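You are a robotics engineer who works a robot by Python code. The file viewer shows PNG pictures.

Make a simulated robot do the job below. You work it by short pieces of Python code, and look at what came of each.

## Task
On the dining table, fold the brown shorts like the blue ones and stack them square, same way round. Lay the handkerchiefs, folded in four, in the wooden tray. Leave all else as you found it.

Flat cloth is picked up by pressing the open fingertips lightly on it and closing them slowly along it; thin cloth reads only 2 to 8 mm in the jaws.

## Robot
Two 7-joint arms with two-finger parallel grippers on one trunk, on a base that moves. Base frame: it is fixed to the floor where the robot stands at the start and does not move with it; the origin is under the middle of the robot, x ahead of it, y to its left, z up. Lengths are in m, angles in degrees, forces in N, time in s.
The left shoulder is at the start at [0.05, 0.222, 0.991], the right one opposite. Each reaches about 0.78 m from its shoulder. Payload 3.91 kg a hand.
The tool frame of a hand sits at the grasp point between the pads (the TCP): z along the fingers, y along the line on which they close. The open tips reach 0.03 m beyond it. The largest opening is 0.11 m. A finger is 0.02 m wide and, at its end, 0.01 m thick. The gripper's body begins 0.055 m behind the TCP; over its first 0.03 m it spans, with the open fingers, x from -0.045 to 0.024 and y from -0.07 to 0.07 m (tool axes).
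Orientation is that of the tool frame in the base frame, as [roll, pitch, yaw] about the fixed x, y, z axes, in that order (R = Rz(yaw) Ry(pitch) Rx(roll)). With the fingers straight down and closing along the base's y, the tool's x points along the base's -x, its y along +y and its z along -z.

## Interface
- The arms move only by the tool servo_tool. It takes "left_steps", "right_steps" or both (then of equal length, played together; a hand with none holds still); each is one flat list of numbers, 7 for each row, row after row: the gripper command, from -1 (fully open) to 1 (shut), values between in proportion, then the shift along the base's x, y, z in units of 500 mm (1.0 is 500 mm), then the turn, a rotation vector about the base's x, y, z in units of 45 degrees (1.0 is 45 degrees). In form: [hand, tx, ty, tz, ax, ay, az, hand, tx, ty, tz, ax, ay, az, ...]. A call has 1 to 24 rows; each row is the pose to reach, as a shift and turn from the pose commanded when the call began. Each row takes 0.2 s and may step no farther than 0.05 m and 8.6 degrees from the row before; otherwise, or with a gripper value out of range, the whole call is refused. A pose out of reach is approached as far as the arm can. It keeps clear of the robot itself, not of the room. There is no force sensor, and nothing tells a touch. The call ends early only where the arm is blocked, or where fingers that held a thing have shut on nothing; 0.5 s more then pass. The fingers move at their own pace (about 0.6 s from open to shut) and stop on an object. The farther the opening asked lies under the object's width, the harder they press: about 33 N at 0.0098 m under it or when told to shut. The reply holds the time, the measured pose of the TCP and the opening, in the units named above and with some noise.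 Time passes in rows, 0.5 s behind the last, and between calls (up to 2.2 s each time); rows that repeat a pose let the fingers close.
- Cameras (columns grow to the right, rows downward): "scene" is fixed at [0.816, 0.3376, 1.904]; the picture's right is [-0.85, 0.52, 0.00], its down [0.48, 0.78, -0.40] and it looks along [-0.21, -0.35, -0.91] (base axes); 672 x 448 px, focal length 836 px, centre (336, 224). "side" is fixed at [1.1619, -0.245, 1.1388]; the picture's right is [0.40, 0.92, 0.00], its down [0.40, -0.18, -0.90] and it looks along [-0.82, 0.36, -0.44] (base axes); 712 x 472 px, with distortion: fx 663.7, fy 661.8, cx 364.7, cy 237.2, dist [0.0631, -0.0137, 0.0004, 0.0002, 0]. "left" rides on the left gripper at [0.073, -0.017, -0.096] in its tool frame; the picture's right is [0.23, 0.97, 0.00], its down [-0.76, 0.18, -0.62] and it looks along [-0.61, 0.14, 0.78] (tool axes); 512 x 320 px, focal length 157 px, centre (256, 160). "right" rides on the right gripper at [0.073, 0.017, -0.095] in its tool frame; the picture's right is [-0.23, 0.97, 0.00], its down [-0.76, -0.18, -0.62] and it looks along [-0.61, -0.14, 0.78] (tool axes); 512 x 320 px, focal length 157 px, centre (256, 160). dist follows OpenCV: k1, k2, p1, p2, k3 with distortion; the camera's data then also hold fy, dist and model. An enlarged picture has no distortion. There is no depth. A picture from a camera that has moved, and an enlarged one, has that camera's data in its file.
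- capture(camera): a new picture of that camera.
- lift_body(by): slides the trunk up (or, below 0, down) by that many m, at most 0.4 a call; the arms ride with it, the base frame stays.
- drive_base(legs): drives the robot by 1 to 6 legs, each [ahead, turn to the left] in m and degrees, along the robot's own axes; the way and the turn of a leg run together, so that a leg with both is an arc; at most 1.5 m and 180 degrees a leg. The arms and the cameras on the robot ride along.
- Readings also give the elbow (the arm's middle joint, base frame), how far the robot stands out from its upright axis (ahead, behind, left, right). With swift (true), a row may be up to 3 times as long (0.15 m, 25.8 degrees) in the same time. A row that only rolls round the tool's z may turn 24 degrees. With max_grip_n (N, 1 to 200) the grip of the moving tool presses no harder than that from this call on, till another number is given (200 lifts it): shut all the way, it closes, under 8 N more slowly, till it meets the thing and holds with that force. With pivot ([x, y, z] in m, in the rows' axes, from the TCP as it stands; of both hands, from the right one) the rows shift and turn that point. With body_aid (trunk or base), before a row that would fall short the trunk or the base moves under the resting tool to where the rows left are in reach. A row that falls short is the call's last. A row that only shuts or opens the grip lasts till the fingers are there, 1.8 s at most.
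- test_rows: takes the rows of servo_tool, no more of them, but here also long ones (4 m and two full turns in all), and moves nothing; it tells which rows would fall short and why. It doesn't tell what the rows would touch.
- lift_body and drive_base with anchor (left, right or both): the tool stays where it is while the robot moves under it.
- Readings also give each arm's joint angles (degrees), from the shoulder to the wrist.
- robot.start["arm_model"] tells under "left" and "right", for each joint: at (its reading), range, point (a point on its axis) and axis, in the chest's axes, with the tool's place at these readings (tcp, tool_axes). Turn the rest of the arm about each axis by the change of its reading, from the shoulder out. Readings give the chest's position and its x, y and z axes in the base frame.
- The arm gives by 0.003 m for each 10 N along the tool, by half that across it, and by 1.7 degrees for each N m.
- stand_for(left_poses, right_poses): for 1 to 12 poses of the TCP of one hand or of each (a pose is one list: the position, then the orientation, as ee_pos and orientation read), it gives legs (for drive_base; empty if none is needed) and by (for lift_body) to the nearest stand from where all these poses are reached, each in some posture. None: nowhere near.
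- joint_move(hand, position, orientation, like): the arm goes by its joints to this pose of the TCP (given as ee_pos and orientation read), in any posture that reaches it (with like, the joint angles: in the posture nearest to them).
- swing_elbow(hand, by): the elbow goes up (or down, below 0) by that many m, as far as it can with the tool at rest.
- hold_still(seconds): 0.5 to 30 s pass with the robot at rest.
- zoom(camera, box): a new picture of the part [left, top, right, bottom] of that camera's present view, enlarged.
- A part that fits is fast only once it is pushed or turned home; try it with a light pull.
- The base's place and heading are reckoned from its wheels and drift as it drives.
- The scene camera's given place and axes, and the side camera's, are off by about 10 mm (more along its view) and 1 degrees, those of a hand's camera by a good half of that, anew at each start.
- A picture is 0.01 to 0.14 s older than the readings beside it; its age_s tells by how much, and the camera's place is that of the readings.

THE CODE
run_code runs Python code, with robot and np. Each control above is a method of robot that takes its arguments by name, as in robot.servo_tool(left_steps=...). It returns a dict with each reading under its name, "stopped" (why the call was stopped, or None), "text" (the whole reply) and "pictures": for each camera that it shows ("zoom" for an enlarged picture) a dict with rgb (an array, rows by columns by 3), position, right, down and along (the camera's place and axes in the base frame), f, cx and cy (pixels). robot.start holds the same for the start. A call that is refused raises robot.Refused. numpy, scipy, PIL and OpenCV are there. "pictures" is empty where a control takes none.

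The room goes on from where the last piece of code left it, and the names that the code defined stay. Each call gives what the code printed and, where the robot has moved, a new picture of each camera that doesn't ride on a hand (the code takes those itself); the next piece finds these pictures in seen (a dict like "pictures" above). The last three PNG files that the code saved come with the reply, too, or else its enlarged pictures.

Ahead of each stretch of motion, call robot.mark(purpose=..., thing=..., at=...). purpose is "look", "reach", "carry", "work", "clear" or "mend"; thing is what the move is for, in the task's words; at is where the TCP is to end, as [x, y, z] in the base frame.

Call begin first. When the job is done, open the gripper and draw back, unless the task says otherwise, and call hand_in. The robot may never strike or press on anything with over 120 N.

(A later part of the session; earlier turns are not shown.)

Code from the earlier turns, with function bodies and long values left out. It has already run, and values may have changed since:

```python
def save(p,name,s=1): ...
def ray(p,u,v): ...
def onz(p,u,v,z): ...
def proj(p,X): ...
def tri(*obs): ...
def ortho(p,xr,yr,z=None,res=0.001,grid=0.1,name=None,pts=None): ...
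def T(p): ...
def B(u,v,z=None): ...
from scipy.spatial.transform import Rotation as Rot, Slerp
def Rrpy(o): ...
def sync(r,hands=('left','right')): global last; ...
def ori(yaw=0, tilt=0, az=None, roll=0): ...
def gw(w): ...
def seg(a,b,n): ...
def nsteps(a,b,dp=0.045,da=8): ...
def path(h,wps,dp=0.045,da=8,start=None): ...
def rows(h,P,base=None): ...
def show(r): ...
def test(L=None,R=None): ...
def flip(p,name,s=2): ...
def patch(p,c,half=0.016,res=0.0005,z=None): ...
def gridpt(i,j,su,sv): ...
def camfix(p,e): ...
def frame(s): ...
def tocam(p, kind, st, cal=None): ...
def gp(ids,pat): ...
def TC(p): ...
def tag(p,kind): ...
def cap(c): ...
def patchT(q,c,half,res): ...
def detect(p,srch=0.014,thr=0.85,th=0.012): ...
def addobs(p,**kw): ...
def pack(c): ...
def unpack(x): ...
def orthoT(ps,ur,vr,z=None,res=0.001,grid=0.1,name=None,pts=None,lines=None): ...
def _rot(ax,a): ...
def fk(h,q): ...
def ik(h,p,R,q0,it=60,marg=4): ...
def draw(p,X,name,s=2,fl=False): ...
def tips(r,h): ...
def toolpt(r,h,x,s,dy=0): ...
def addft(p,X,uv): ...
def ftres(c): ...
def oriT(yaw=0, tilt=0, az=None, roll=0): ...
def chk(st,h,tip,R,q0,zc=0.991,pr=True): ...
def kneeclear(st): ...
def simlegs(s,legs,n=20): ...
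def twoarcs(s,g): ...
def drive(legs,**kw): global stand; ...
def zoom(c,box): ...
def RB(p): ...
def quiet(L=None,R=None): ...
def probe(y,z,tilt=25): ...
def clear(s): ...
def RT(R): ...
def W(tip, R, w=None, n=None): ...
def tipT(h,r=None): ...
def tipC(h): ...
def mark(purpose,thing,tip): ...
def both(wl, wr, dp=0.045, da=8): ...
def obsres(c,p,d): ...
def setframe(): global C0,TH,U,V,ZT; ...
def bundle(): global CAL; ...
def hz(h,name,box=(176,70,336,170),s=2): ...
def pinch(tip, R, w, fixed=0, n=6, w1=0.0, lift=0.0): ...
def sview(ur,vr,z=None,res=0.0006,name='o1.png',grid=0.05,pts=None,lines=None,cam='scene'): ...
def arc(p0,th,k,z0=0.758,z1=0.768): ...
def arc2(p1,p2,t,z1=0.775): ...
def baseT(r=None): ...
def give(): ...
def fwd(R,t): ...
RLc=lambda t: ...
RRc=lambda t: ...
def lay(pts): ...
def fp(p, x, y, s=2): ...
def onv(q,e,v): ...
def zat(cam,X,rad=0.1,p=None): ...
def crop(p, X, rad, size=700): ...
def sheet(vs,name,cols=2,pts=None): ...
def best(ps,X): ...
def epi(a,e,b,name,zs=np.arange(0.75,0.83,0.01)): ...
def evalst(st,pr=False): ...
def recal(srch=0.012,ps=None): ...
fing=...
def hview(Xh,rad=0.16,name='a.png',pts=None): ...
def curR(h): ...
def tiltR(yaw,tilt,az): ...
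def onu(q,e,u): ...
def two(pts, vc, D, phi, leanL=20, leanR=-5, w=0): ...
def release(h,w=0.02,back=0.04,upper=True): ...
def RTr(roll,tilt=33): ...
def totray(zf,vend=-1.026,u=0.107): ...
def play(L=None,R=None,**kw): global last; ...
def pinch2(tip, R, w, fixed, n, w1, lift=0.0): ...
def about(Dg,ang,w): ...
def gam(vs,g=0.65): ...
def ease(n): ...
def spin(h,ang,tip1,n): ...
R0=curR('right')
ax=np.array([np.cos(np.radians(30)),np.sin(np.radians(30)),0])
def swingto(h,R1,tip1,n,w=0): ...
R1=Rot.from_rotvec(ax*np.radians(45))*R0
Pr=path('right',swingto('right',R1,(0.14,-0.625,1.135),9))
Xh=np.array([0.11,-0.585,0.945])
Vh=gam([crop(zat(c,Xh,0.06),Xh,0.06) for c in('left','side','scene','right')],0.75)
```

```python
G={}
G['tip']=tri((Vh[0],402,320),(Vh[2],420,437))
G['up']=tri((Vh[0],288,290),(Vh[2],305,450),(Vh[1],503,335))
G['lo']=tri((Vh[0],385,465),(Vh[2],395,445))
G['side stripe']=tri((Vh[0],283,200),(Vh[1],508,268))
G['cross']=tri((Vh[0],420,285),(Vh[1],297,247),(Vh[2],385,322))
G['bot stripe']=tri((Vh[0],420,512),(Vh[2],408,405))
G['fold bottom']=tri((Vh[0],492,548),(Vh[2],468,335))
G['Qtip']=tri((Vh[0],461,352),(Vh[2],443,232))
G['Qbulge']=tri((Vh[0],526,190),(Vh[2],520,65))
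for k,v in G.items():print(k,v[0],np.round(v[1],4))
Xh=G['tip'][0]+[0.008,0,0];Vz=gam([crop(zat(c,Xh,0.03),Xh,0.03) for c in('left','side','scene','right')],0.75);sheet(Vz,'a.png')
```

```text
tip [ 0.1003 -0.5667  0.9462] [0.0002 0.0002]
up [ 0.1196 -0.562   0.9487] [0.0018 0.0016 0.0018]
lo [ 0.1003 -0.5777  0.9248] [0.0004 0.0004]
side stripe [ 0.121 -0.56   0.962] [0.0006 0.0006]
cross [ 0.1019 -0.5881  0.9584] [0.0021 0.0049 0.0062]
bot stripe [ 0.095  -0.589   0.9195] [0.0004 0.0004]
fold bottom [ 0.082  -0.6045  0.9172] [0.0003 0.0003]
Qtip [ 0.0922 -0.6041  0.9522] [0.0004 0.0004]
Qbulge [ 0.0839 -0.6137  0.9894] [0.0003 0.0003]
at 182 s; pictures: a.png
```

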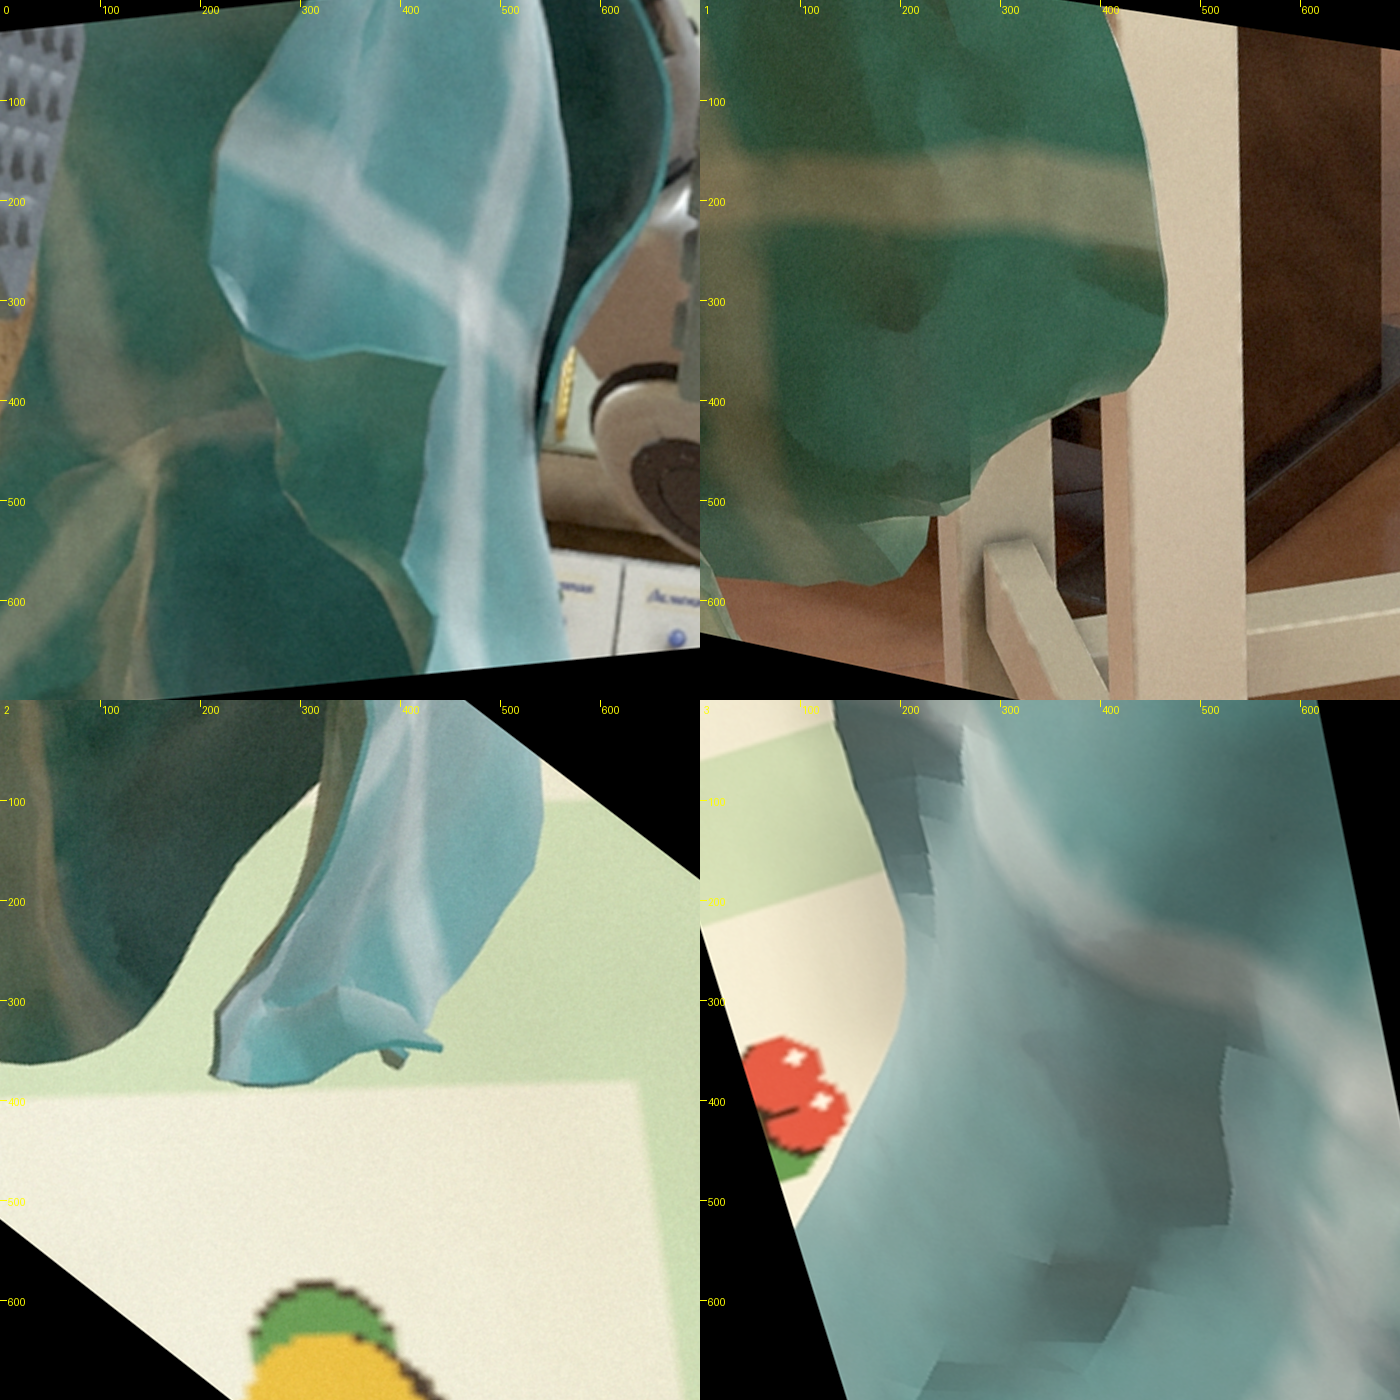

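```python
def RZY(z,y):
    z=np.array(z,float);z/=np.linalg.norm(z);y=np.array(y,float);y-=z*(y@z);y/=np.linalg.norm(y)
    return Rot.from_matrix(np.c_[np.cross(y,z),y,z])
RN=RZY((0.48,-0.877,-0.02),(0.70,0.32,-0.64))
apex=np.array([0.111,-0.569,0.9385])
tN=apex+RN.apply([0,-0.006,0.013])
print(tN)
Pl=path('left',[W(tN-RN.apply([0,0,0.04]),RN,0.038)])
P2=path('left',[W(tN,RN,0.038,2)],start=Pl[-1])
t=quiet(Pl+P2);print(len(Pl),t)
if t.startswith('every'):
    mark('reach','teal handkerchief',tN)
    play(Pl)
    Xh=apex;Vz=gam([crop(zat(c,Xh,0.05),Xh,0.05) for c in('left','side','scene','right')],0.75);sheet(Vz,'a.png',pts=np.vstack([fing('left',tN,RN,0.038),G['tip'][0],G['up'][0],G['lo'][0]]))
```

```text
[ 0.1132 -0.5827  0.9421]
7 every row is in reach
t 184.1 stop None | L [ 0.0792 -0.5208  0.9435] 0.0368 | R [ 0.1452 -0.6521  1.1472] 0.0018 | chest z 0.9903
at 184 s; pictures: scene, side, a.png
```

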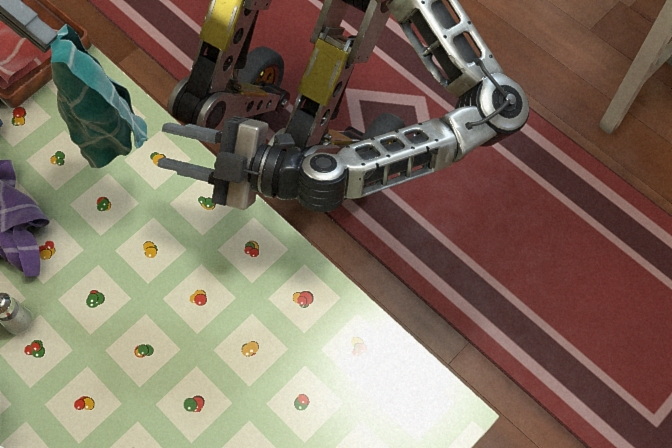

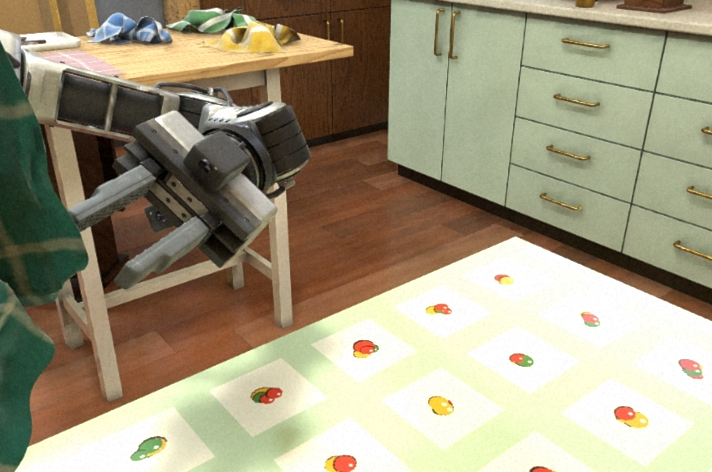

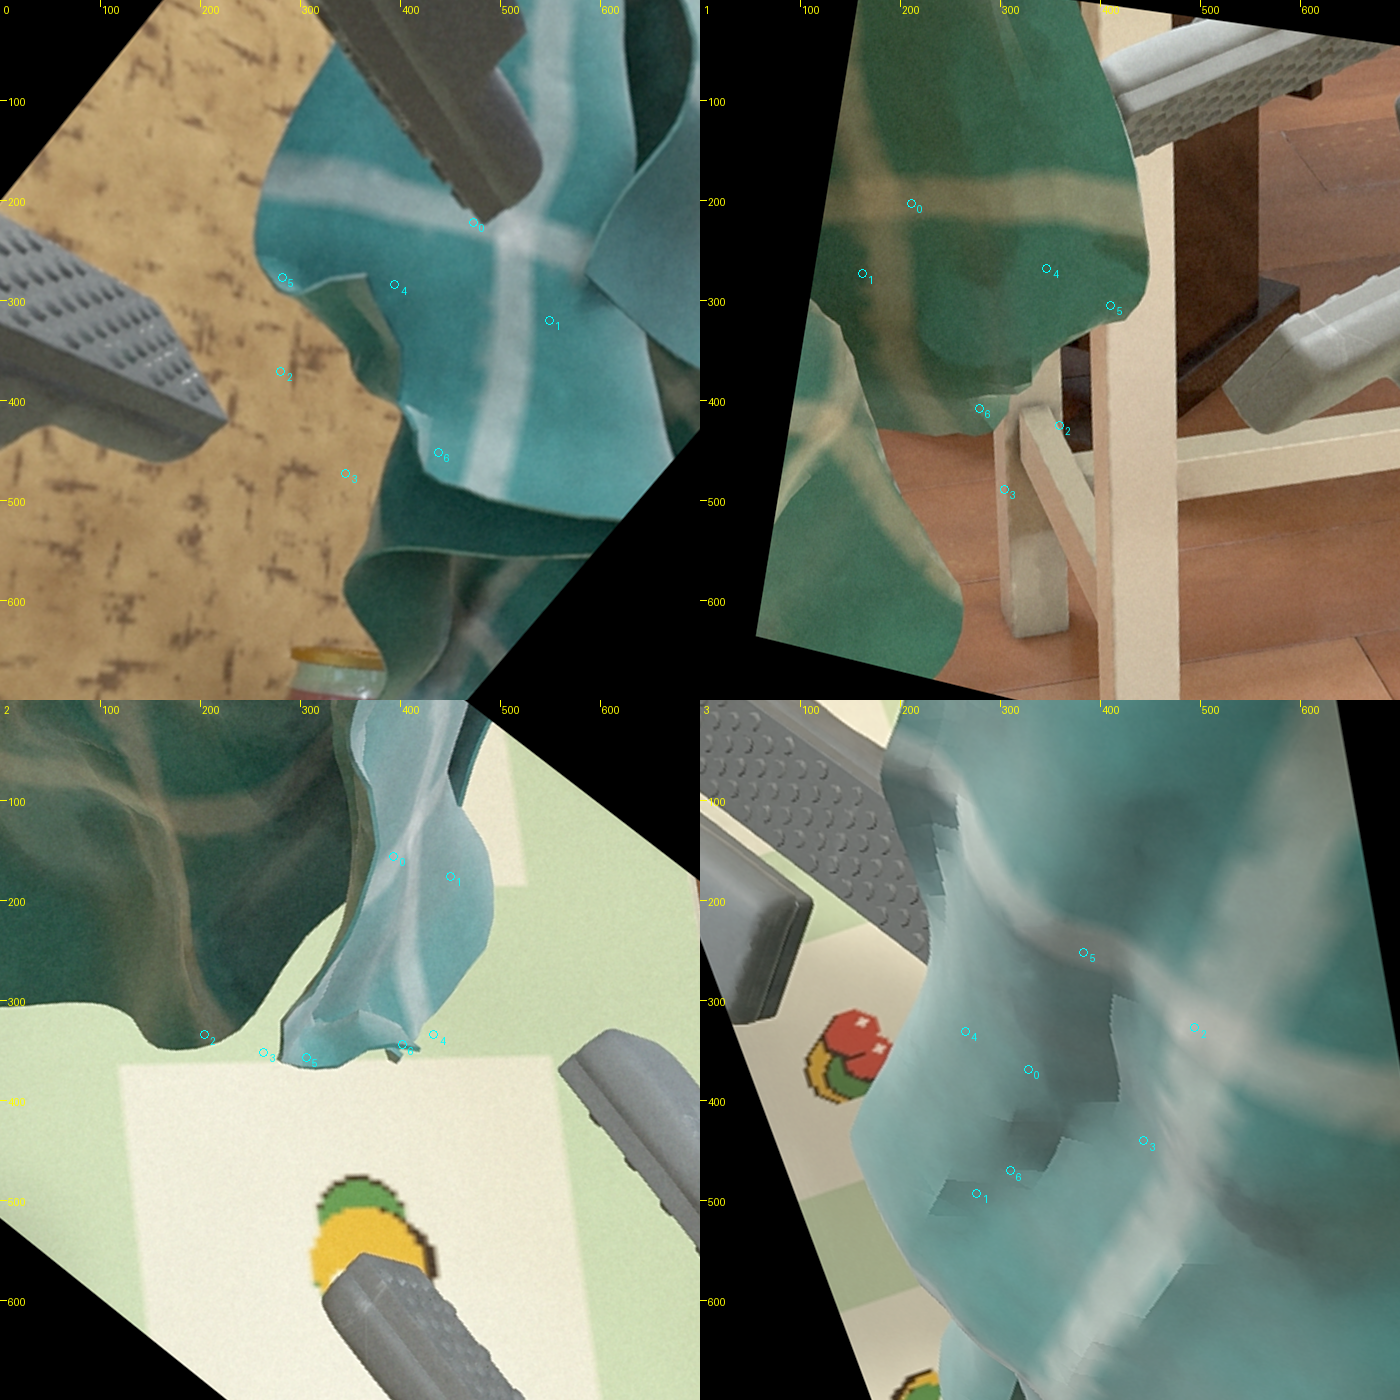

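```python
tN=apex+[0.002,0,0]+RN.apply([0,-0.006,0.016])
play(path('left',[W(tN,RN,0.038,2),W(tN,RN,0.038,1),W(tN,RN,0.022,1),W(tN,RN,0.01,1),W(tN,RN,0,1)]))
Xh=apex;Vz=gam([crop(zat(c,Xh,0.05),Xh,0.05) for c in('left','side','scene','right')],0.75);sheet(Vz,'a.png')
Xg=tipT('right')
sheet(gam([crop(zat('right',Xg-[0,0,0.01],0.05),Xg-[0,0,0.01],0.05),crop(zat('scene',Xg-[0,0,0.02],0.05),Xg-[0,0,0.02],0.05)]),'b.png')
```

```text
t 186.4 stop None | L [ 0.1019 -0.5592  0.9426] 0.0018 | R [ 0.1454 -0.6521  1.147 ] 0.0018 | chest z 0.9903
at 188 s; pictures: scene, side, a.png, b.png
```

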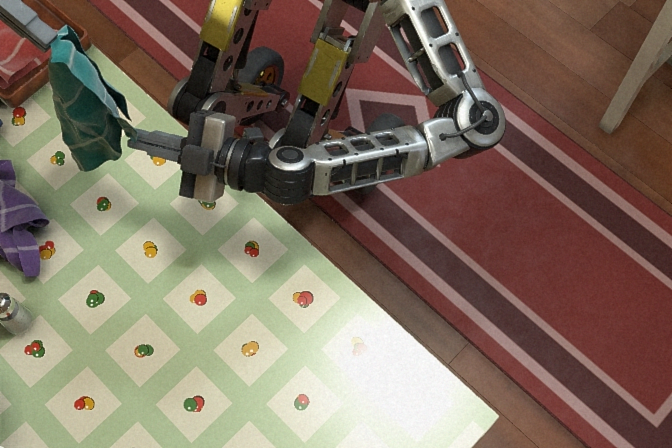

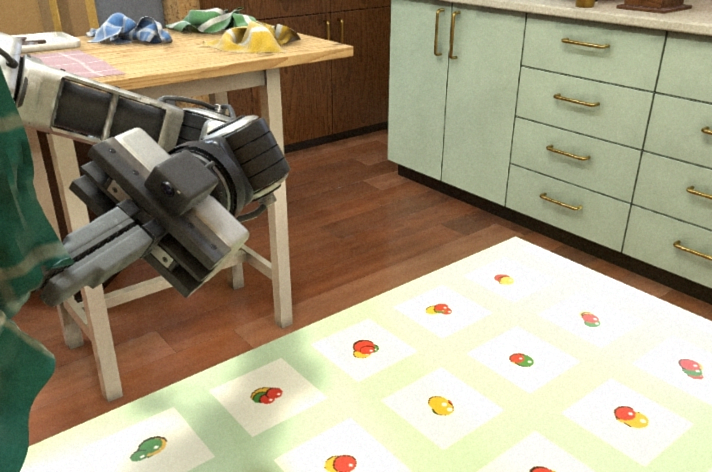

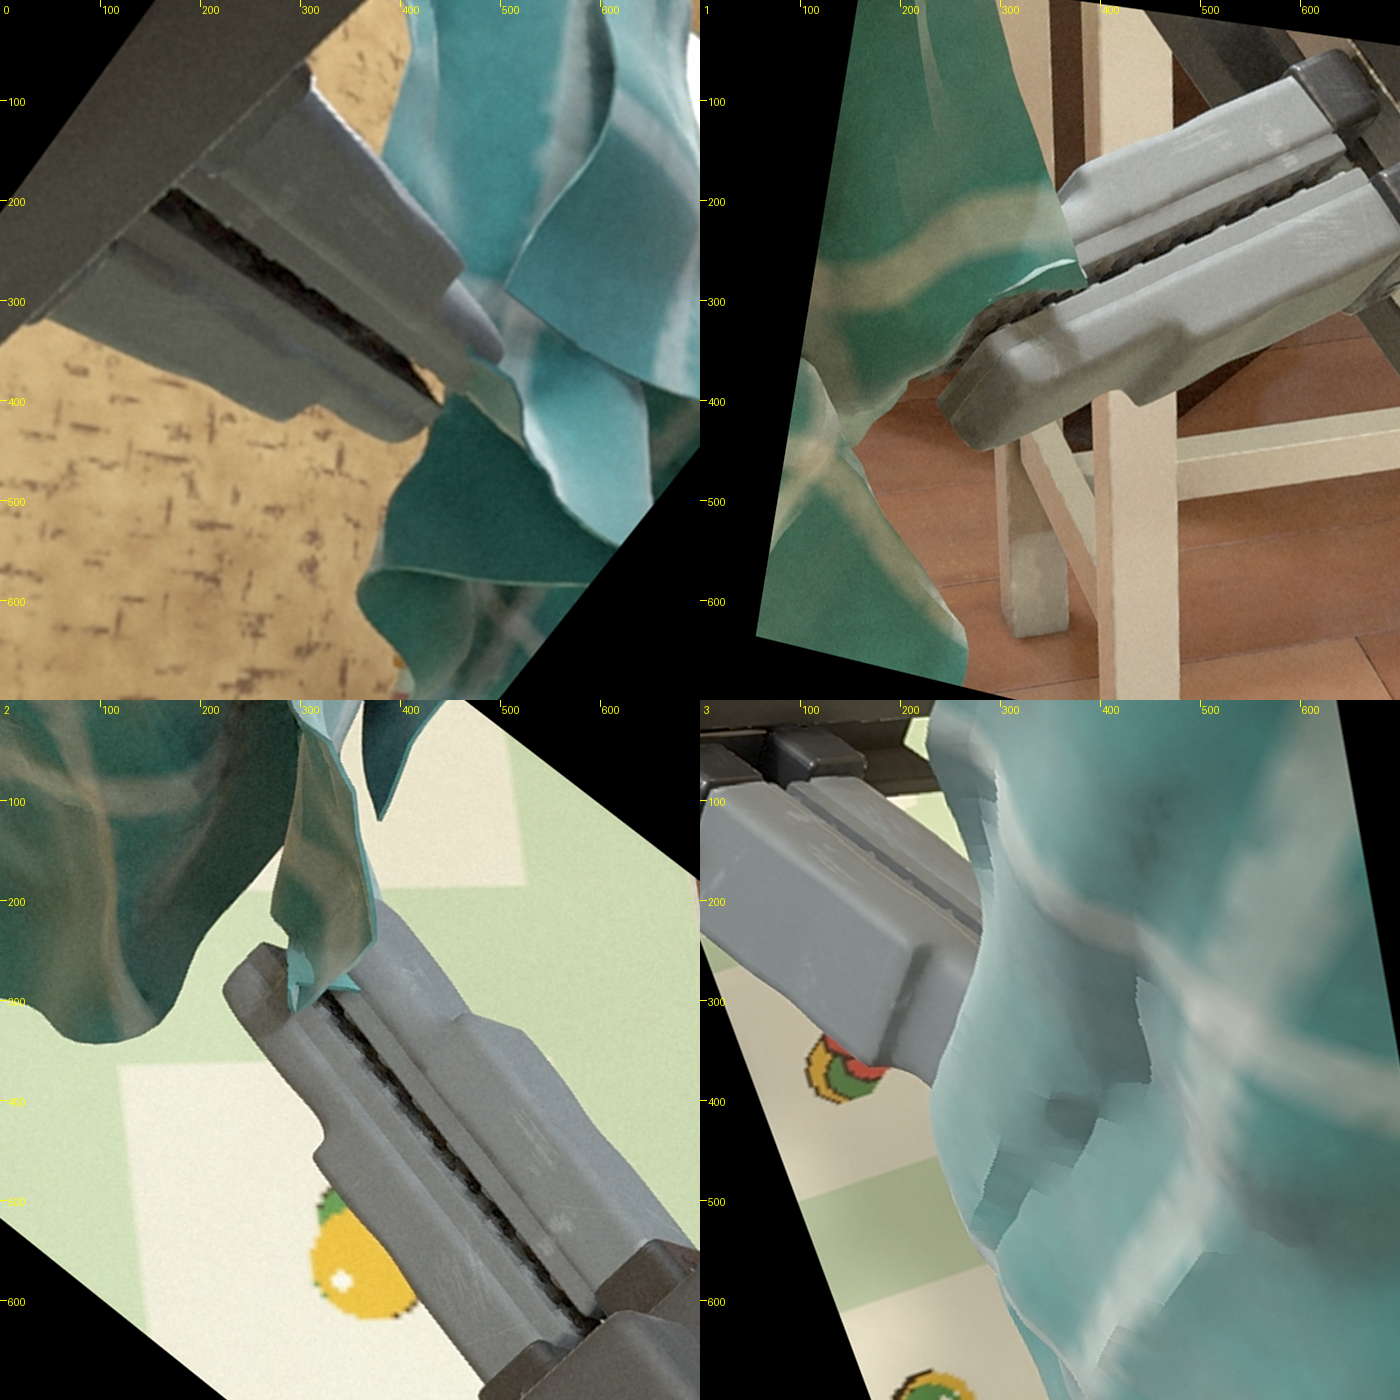

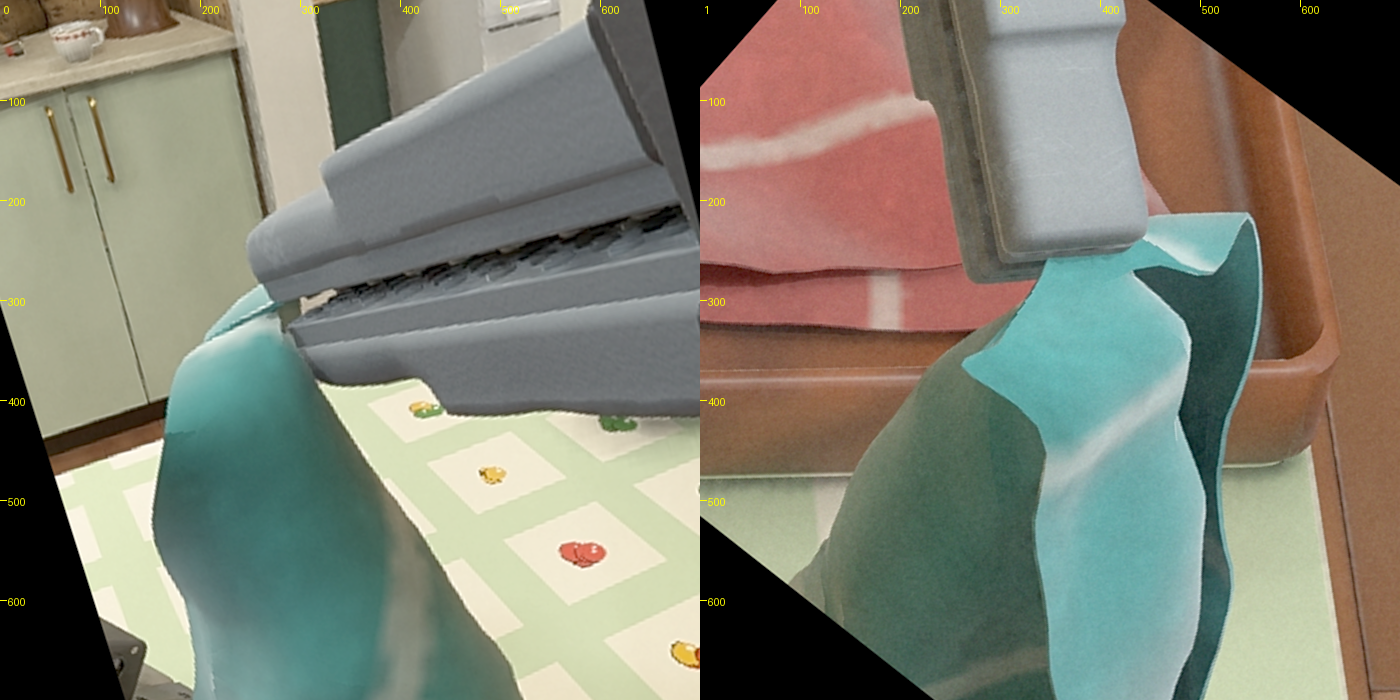

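```python
from scipy.spatial.transform import Slerp
def sl(Ra,Rb,s): return Rot.from_rotvec((Rb*Ra.inv()).as_rotvec()*s)*Ra
RLu=fwd(oriT(-90,0),20);RRh=Rot.from_euler('z',-15,degrees=True)*oriT(-90,-78)
Rl0=curR('left');Rr0=curR('right')
print(np.degrees((RLu*Rl0.inv()).magnitude()),np.degrees((RRh*Rr0.inv()).magnitude()))
wl=[W((0.118,-0.55,0.965),sl(Rl0,RLu,.3),0),W((0.12,-0.51,1.01),sl(Rl0,RLu,.65),0),W((0.12,-0.495,1.05),RLu,0)]
wr=[W((0.135,-0.655,1.08),sl(Rr0,RRh,.3),0),W((0.125,-0.66,0.98),sl(Rr0,RRh,.65),0),W((0.11,-0.595,0.895),RRh,0)]
Pl,Pr=both(wl,wr,dp=0.035)
Pl2=path('left',[W((0.12,-0.495,1.052),RLu,0,2),W((0.12,-0.495,1.115),RLu,0,4),W((0.12,-0.495,1.13),RLu,0,2)],start=Pl[-1])
Pr2=path('right',[W((0.11,-0.595,0.895),RRh,0.036,2),W((0.09,-0.64,0.91),RRh,0.036,4),W((0.085,-0.645,0.915),RRh,0.036,2)],start=Pr[-1])
print(len(Pl),len(Pl2));r=test(Pl+Pl2,Pr+Pr2)
def tips(P): return np.array([T(p[0]+p[1].apply([0,0,0.03])) for p in P])
print(np.linalg.norm(tips(Pl)-tips(Pr),axis=1).round(3))
```

```text
110.53243378160477 108.41374709329423
15 8
every row is in reach
[0.186 0.176 0.167 0.16  0.157 0.143 0.136 0.134 0.14  0.153 0.15  0.151
 0.158 0.169 0.185]
at 188 s; pictures: scene, side
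```

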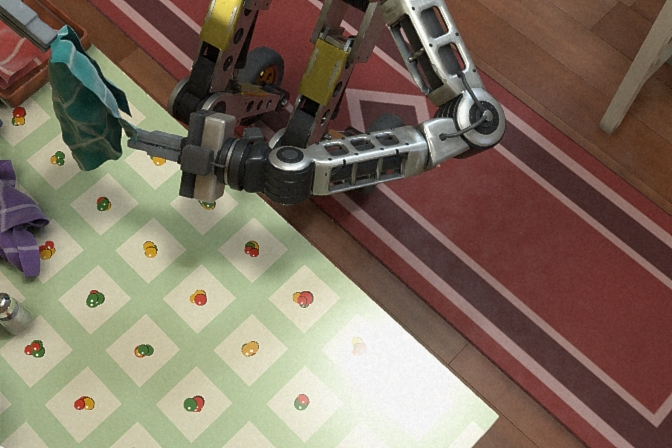

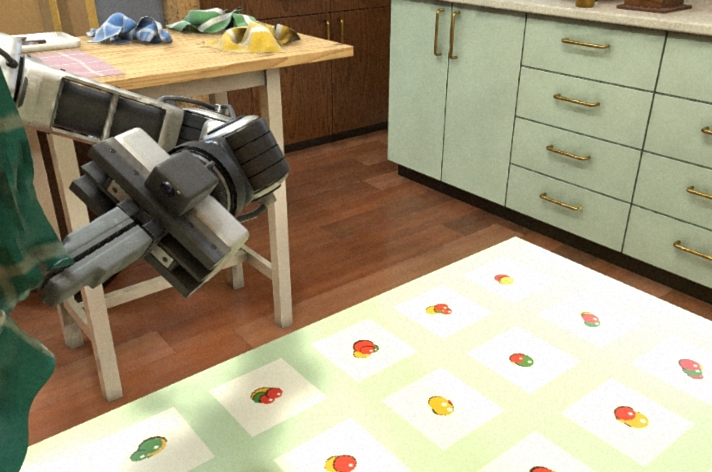

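```python
wr=[W((0.135,-0.68,1.09),sl(Rr0,RRh,.3),0),W((0.125,-0.695,0.98),sl(Rr0,RRh,.65),0),W((0.11,-0.595,0.895),RRh,0)]
Pl,Pr=both(wl,wr,dp=0.035)
print(np.linalg.norm(tips(Pl)-tips(Pr),axis=1).round(3))
r=test(Pl+Pl2,Pr+Pr2)
if r['text'].startswith('every'):
    mark('work','teal handkerchief',(0.12,-0.495,1.13))
    play(Pl+Pl2,Pr+Pr2)
    Xh=np.array([0.11,-0.5,0.97]);Vh=gam([crop(zat(c,Xh,0.18),Xh,0.18) for c in('left','side','scene','right')],0.75);sheet(Vh,'a.png')
```

```text
[0.19  0.183 0.179 0.179 0.181 0.17  0.164 0.166 0.173 0.187 0.176 0.17
 0.169 0.174 0.185]
every row is in reach
t 193.4 stop None | L [ 0.1094 -0.4946  1.1585] 0.0018 | R [ 0.0778 -0.6734  0.9207] 0.0355 | chest z 0.9903
at 194 s; pictures: scene, side, a.png
```

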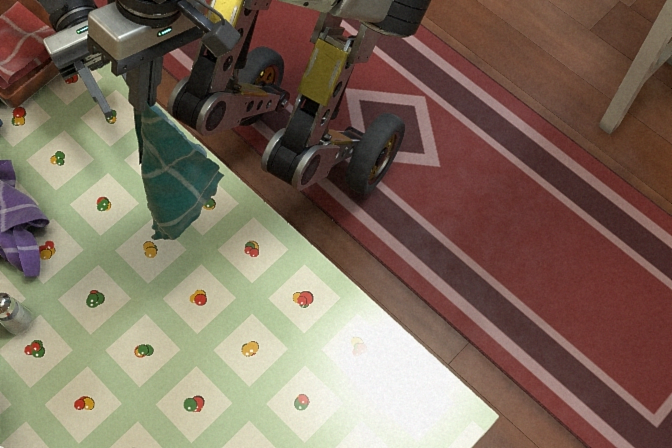

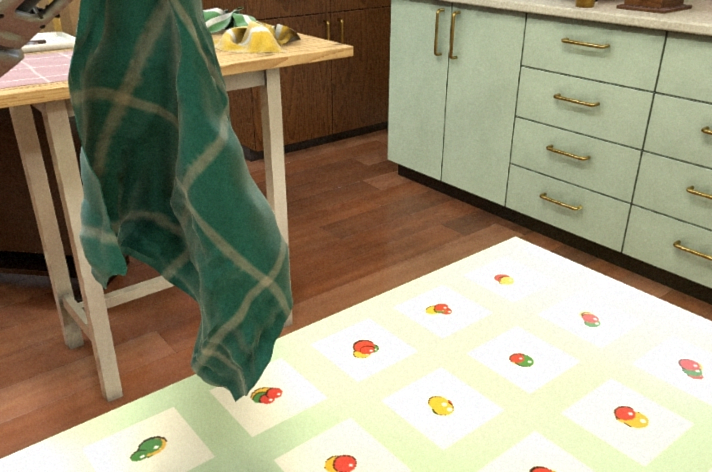

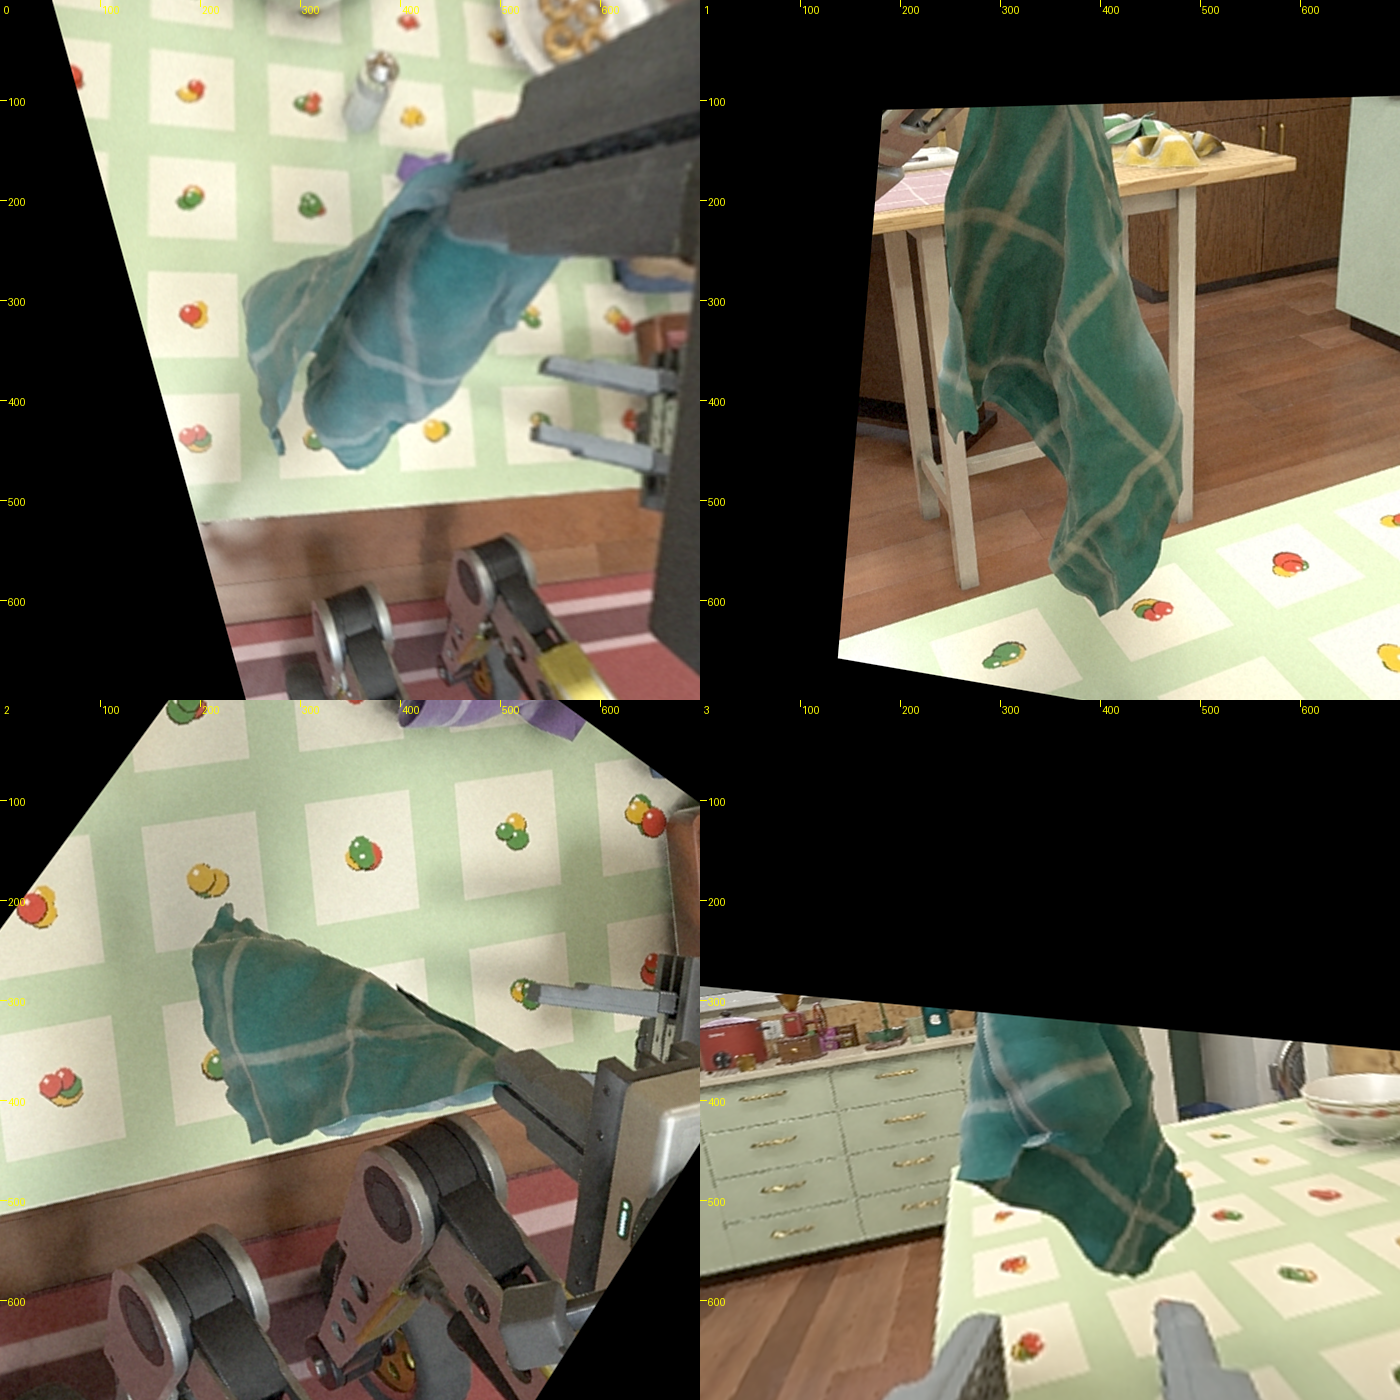

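```python
last=robot.hold_still(seconds=1.0)
Xh=np.array([0.12,-0.53,0.94]);Vh=gam([crop(zat(c,Xh,0.09),Xh,0.09) for c in('left','side','scene','right')],0.7);sheet(Vh,'a.png')
```

```text
at 197 s; pictures: scene, side, a.png
```

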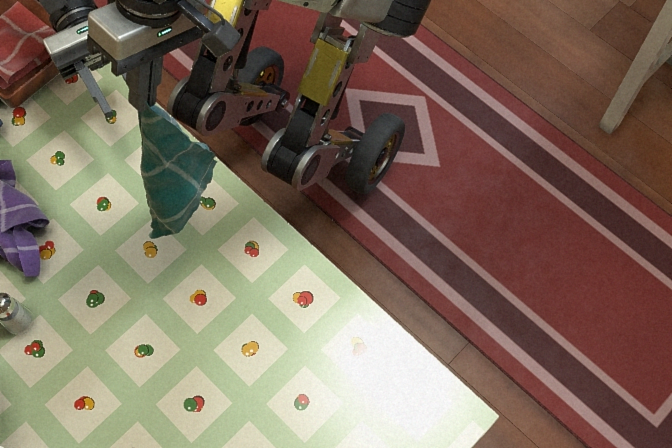

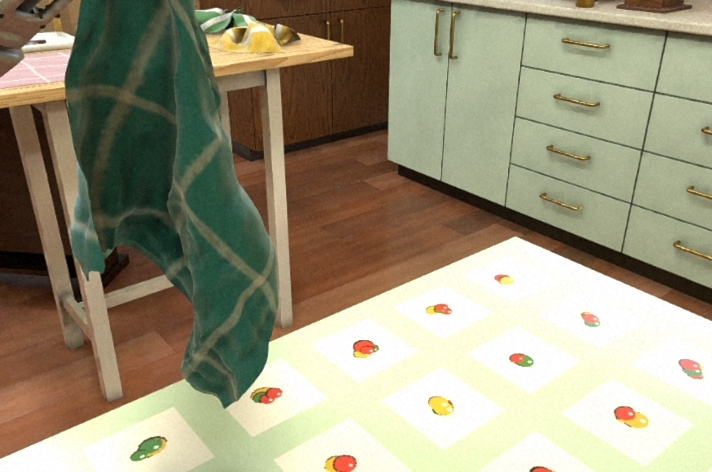

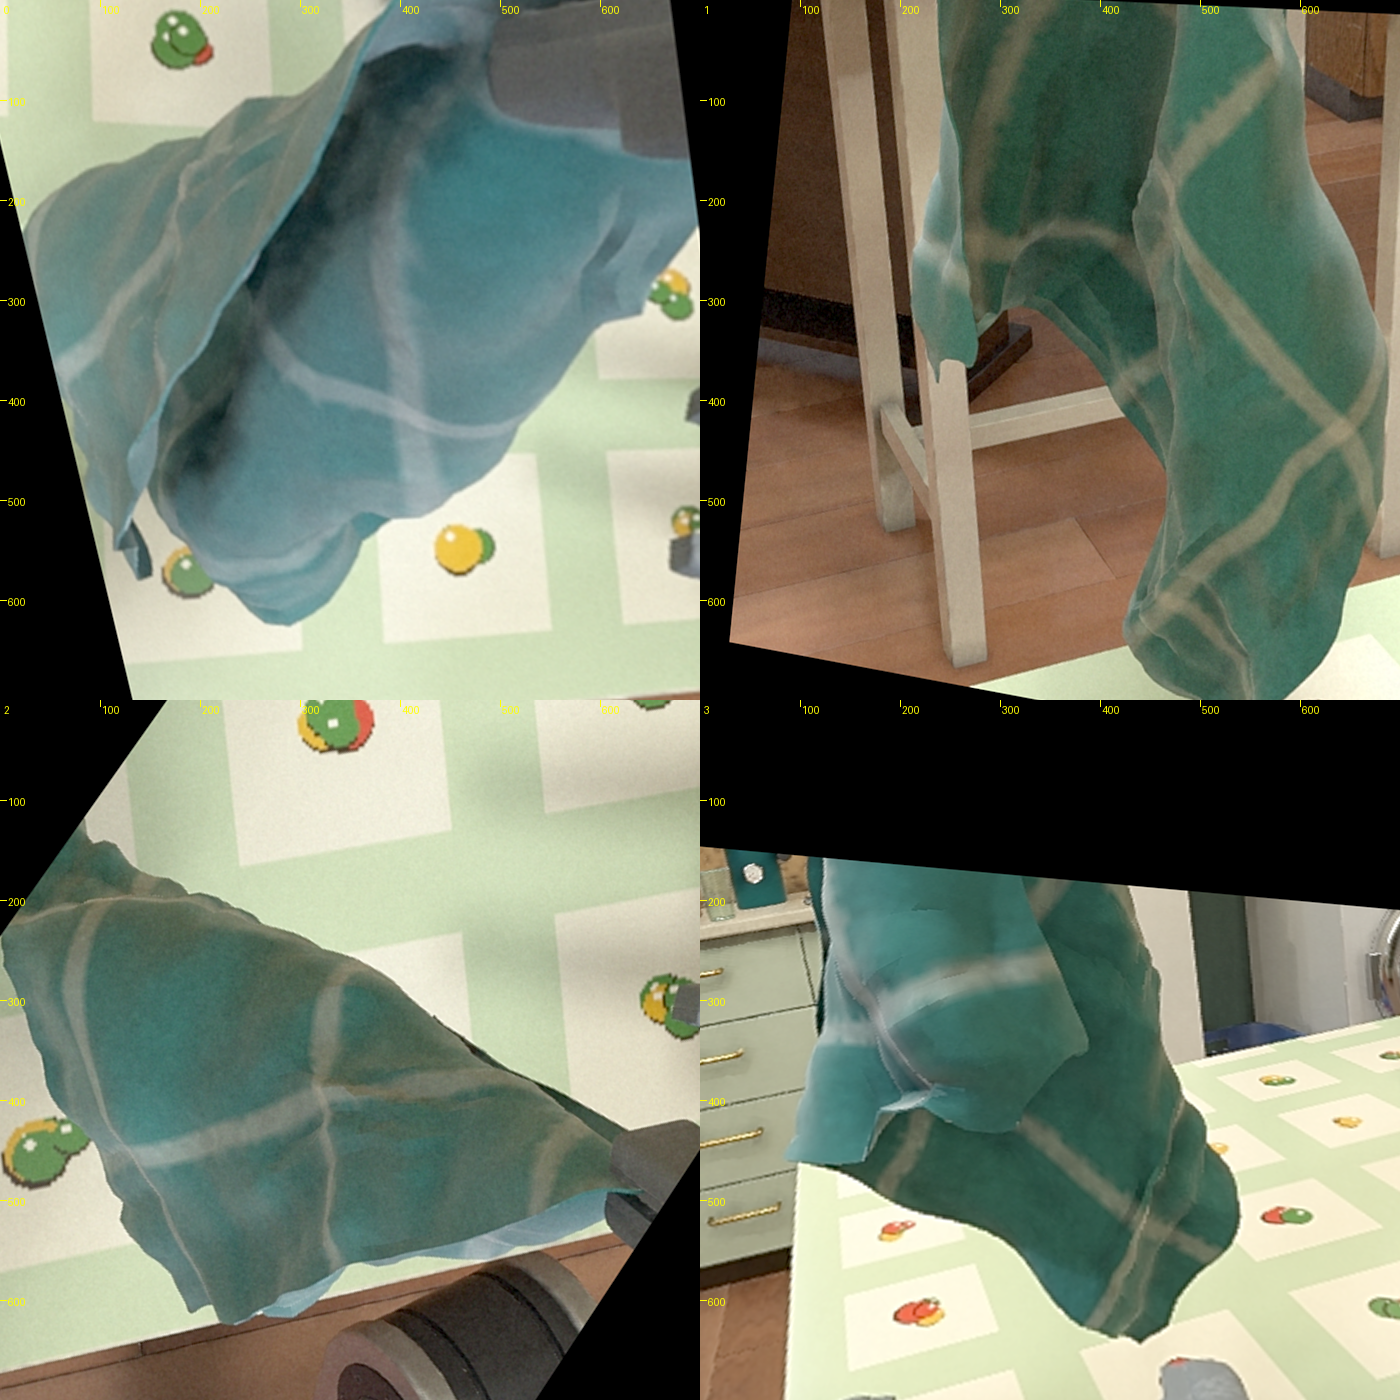

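```python
print(tri((Vh[3],388,350),(Vh[1],275,362)),tri((Vh[3],320,430),(Vh[1],238,380)),tri((Vh[3],355,265),(Vh[1],265,270)))
Xh=np.array([0.135,-0.555,0.93]);Vz=gam([crop(zat(c,Xh,0.04),Xh,0.04) for c in('left','side','scene','right')],0.7);sheet(Vz,'a.png')
```

```text
(array([ 0.1247, -0.5514,  0.9437]), [0.0002644459598614131, 0.0002644459598614941]) (array([ 0.1048, -0.5564,  0.93  ]), [0.00011734693454955059, 0.00011734693454961564]) (array([ 0.1195, -0.5508,  0.9658]), [0.0006424796062548588, 0.0006424796062548794])
at 197 s; pictures: a.png
```

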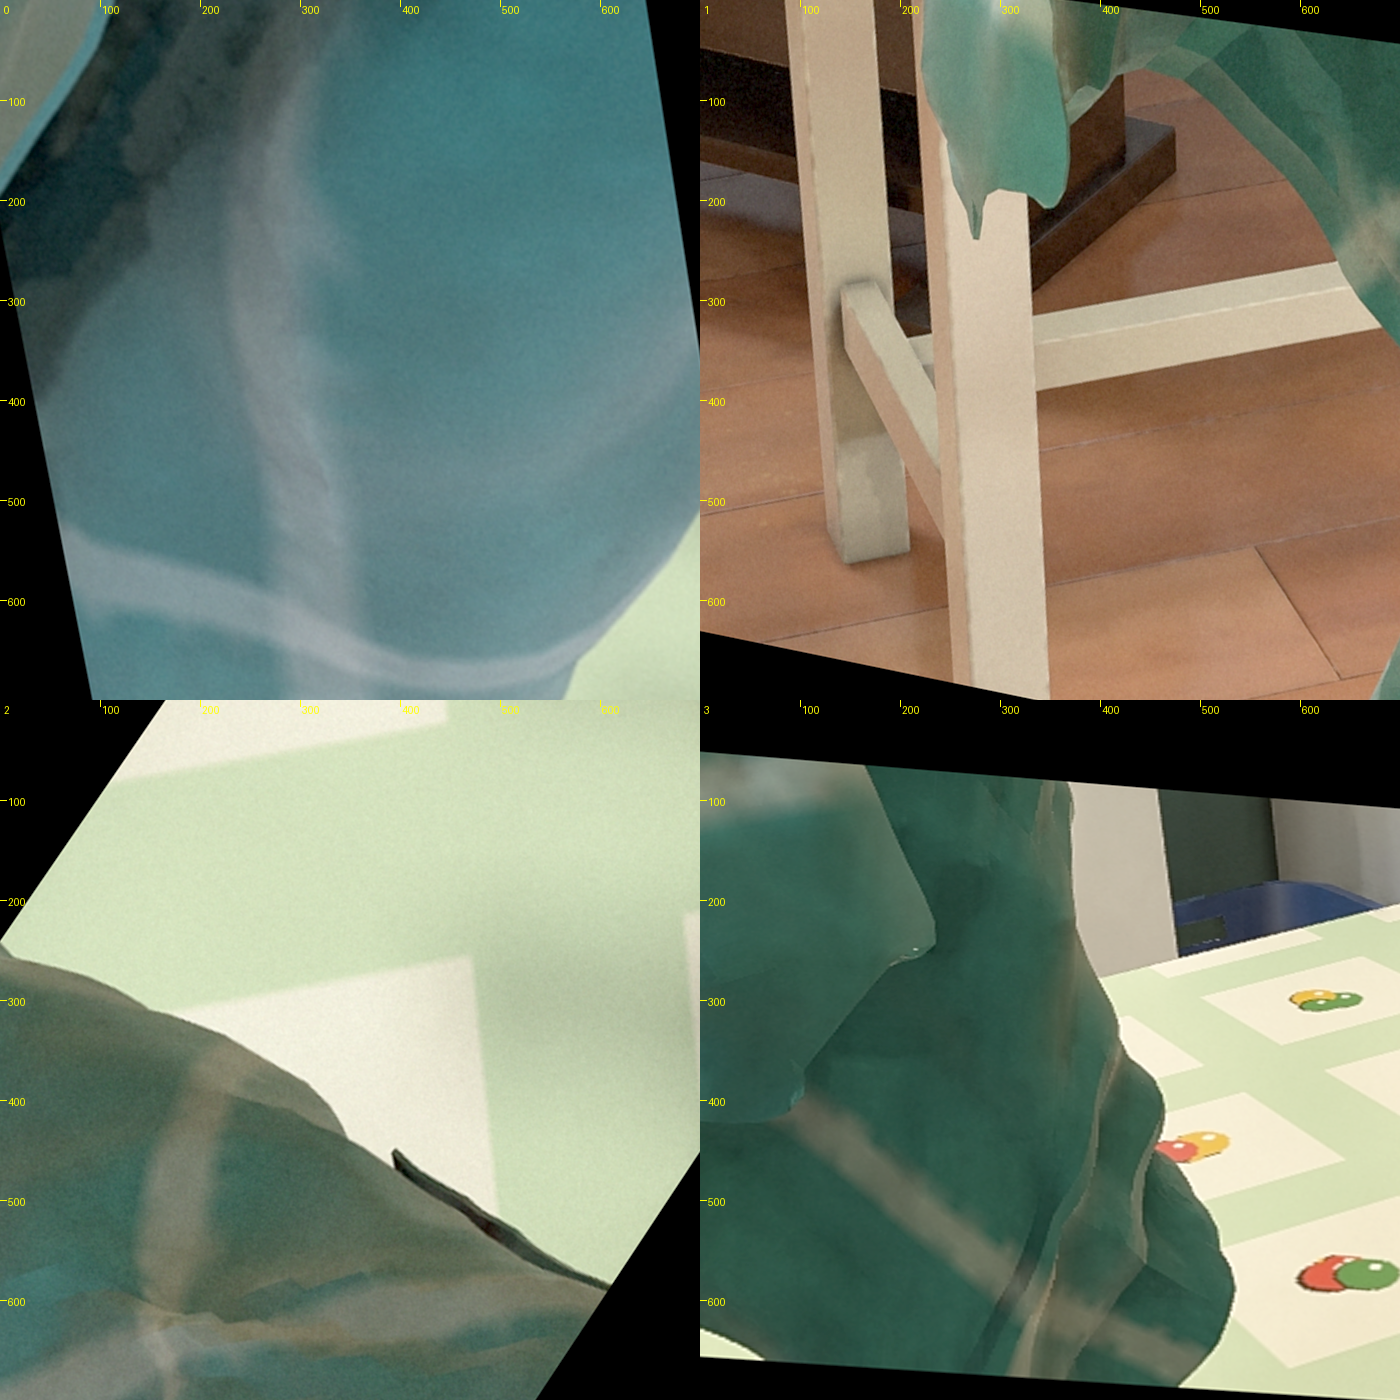

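```python
print(last['left_joint angles'])
for tp,ang in [((0.13,-0.50,1.12),-85),((0.12,-0.50,1.11),-85),((0.11,-0.50,1.11),-80),((0.11,-0.50,1.11),-70)]:
    Pl=path('left',spin('left',ang,tp,14));print(tp,ang,quiet(Pl))
```

```text
[131.6, 31.5, -87.7, 67.1, 105.8, -107.3, -61.9]
(0.13, -0.5, 1.12) -85 every row is in reach
(0.12, -0.5, 1.11) -85 every row is in reach
(0.11, -0.5, 1.11) -80 every row is in reach
(0.11, -0.5, 1.11) -70 every row is in reach
at 197 s; pictures: scene, side
```

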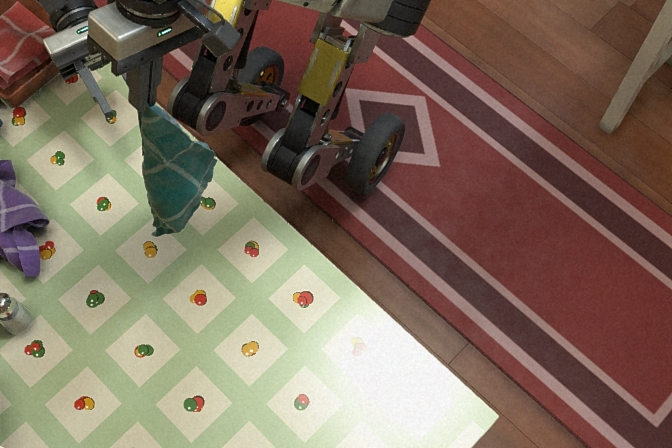

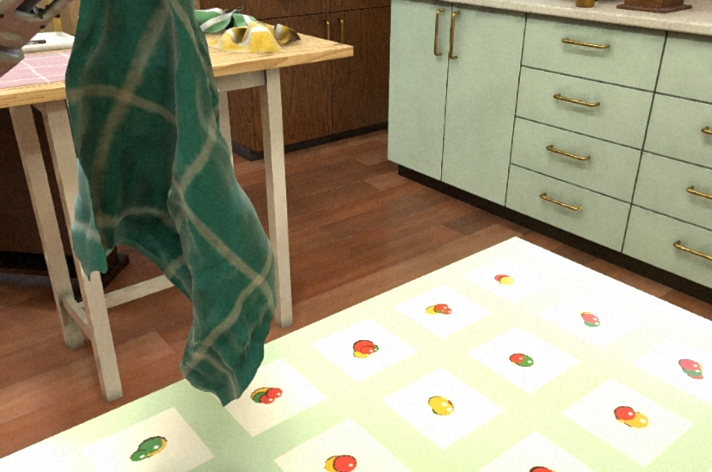

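```python
tp=(0.135,-0.51,1.12)
Pl=path('left',spin('left',-95,tp,15));Pr=path('right',[W((0.068,-0.605,0.925),RRh,0.036,15)])
t=quiet(Pl,Pr);print(t)
if t.startswith('every'):
    mark('reach','teal handkerchief',(0.075,-0.51,0.93))
    play(Pl,Pr)
    Xh=np.array([0.08,-0.515,0.935]);Vh=gam([crop(zat(c,Xh,0.07),Xh,0.07) for c in('left','side','scene','right')],0.7);sheet(Vh,'a.png')
```

```text
left hand would fall short: row 14, 15 (row 14: joint 6, 7 at its end (1 is at the shoulder); short by 0.003 m and 4.0 degrees; the last pose is in reach with the trunk moved by 0.1 m; with body_aid the robot looks for a place from which the rows are in reach)
at 197 s; pictures: scene, side
```

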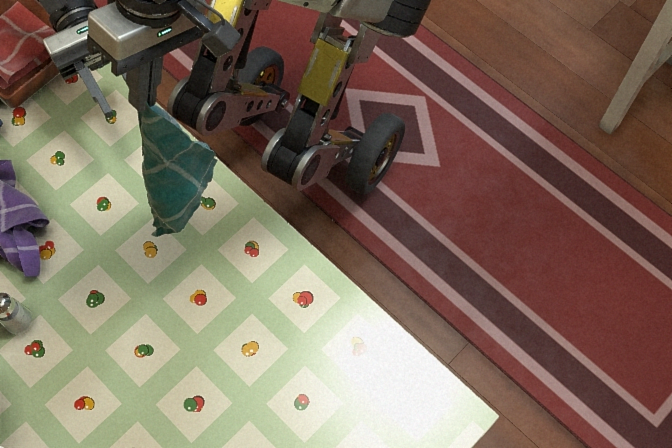

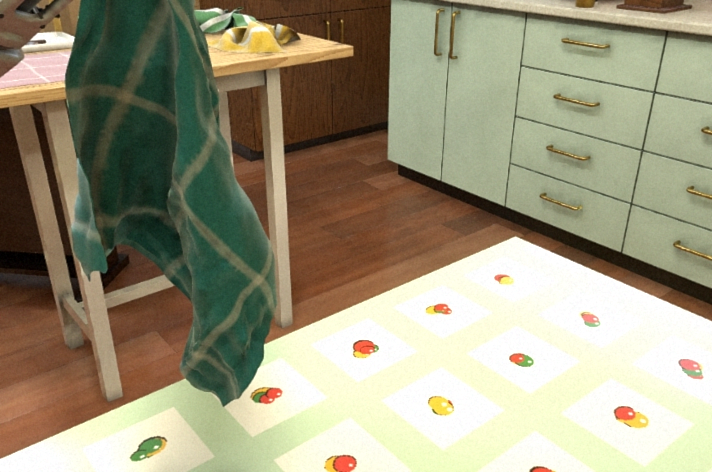

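```python
tp=(0.13,-0.505,1.12)
Pl=path('left',spin('left',-85,tp,14));Pr=path('right',[W((0.07,-0.605,0.925),RRh,0.036,14)])
t=quiet(Pl,Pr);print(t)
if t.startswith('every'):
    mark('reach','teal handkerchief',(0.075,-0.51,0.93))
    play(Pl,Pr)
    Xh=np.array([0.08,-0.515,0.935]);Vh=gam([crop(zat(c,Xh,0.07),Xh,0.07) for c in('left','side','scene','right')],0.7);sheet(Vh,'a.png')
```

```text
every row is in reach
t 200.7 stop None | L [ 0.1293 -0.4944  1.1491] 0.0018 | R [ 0.0629 -0.6334  0.9311] 0.0355 | chest z 0.9901
at 201 s; pictures: scene, side, a.png
```

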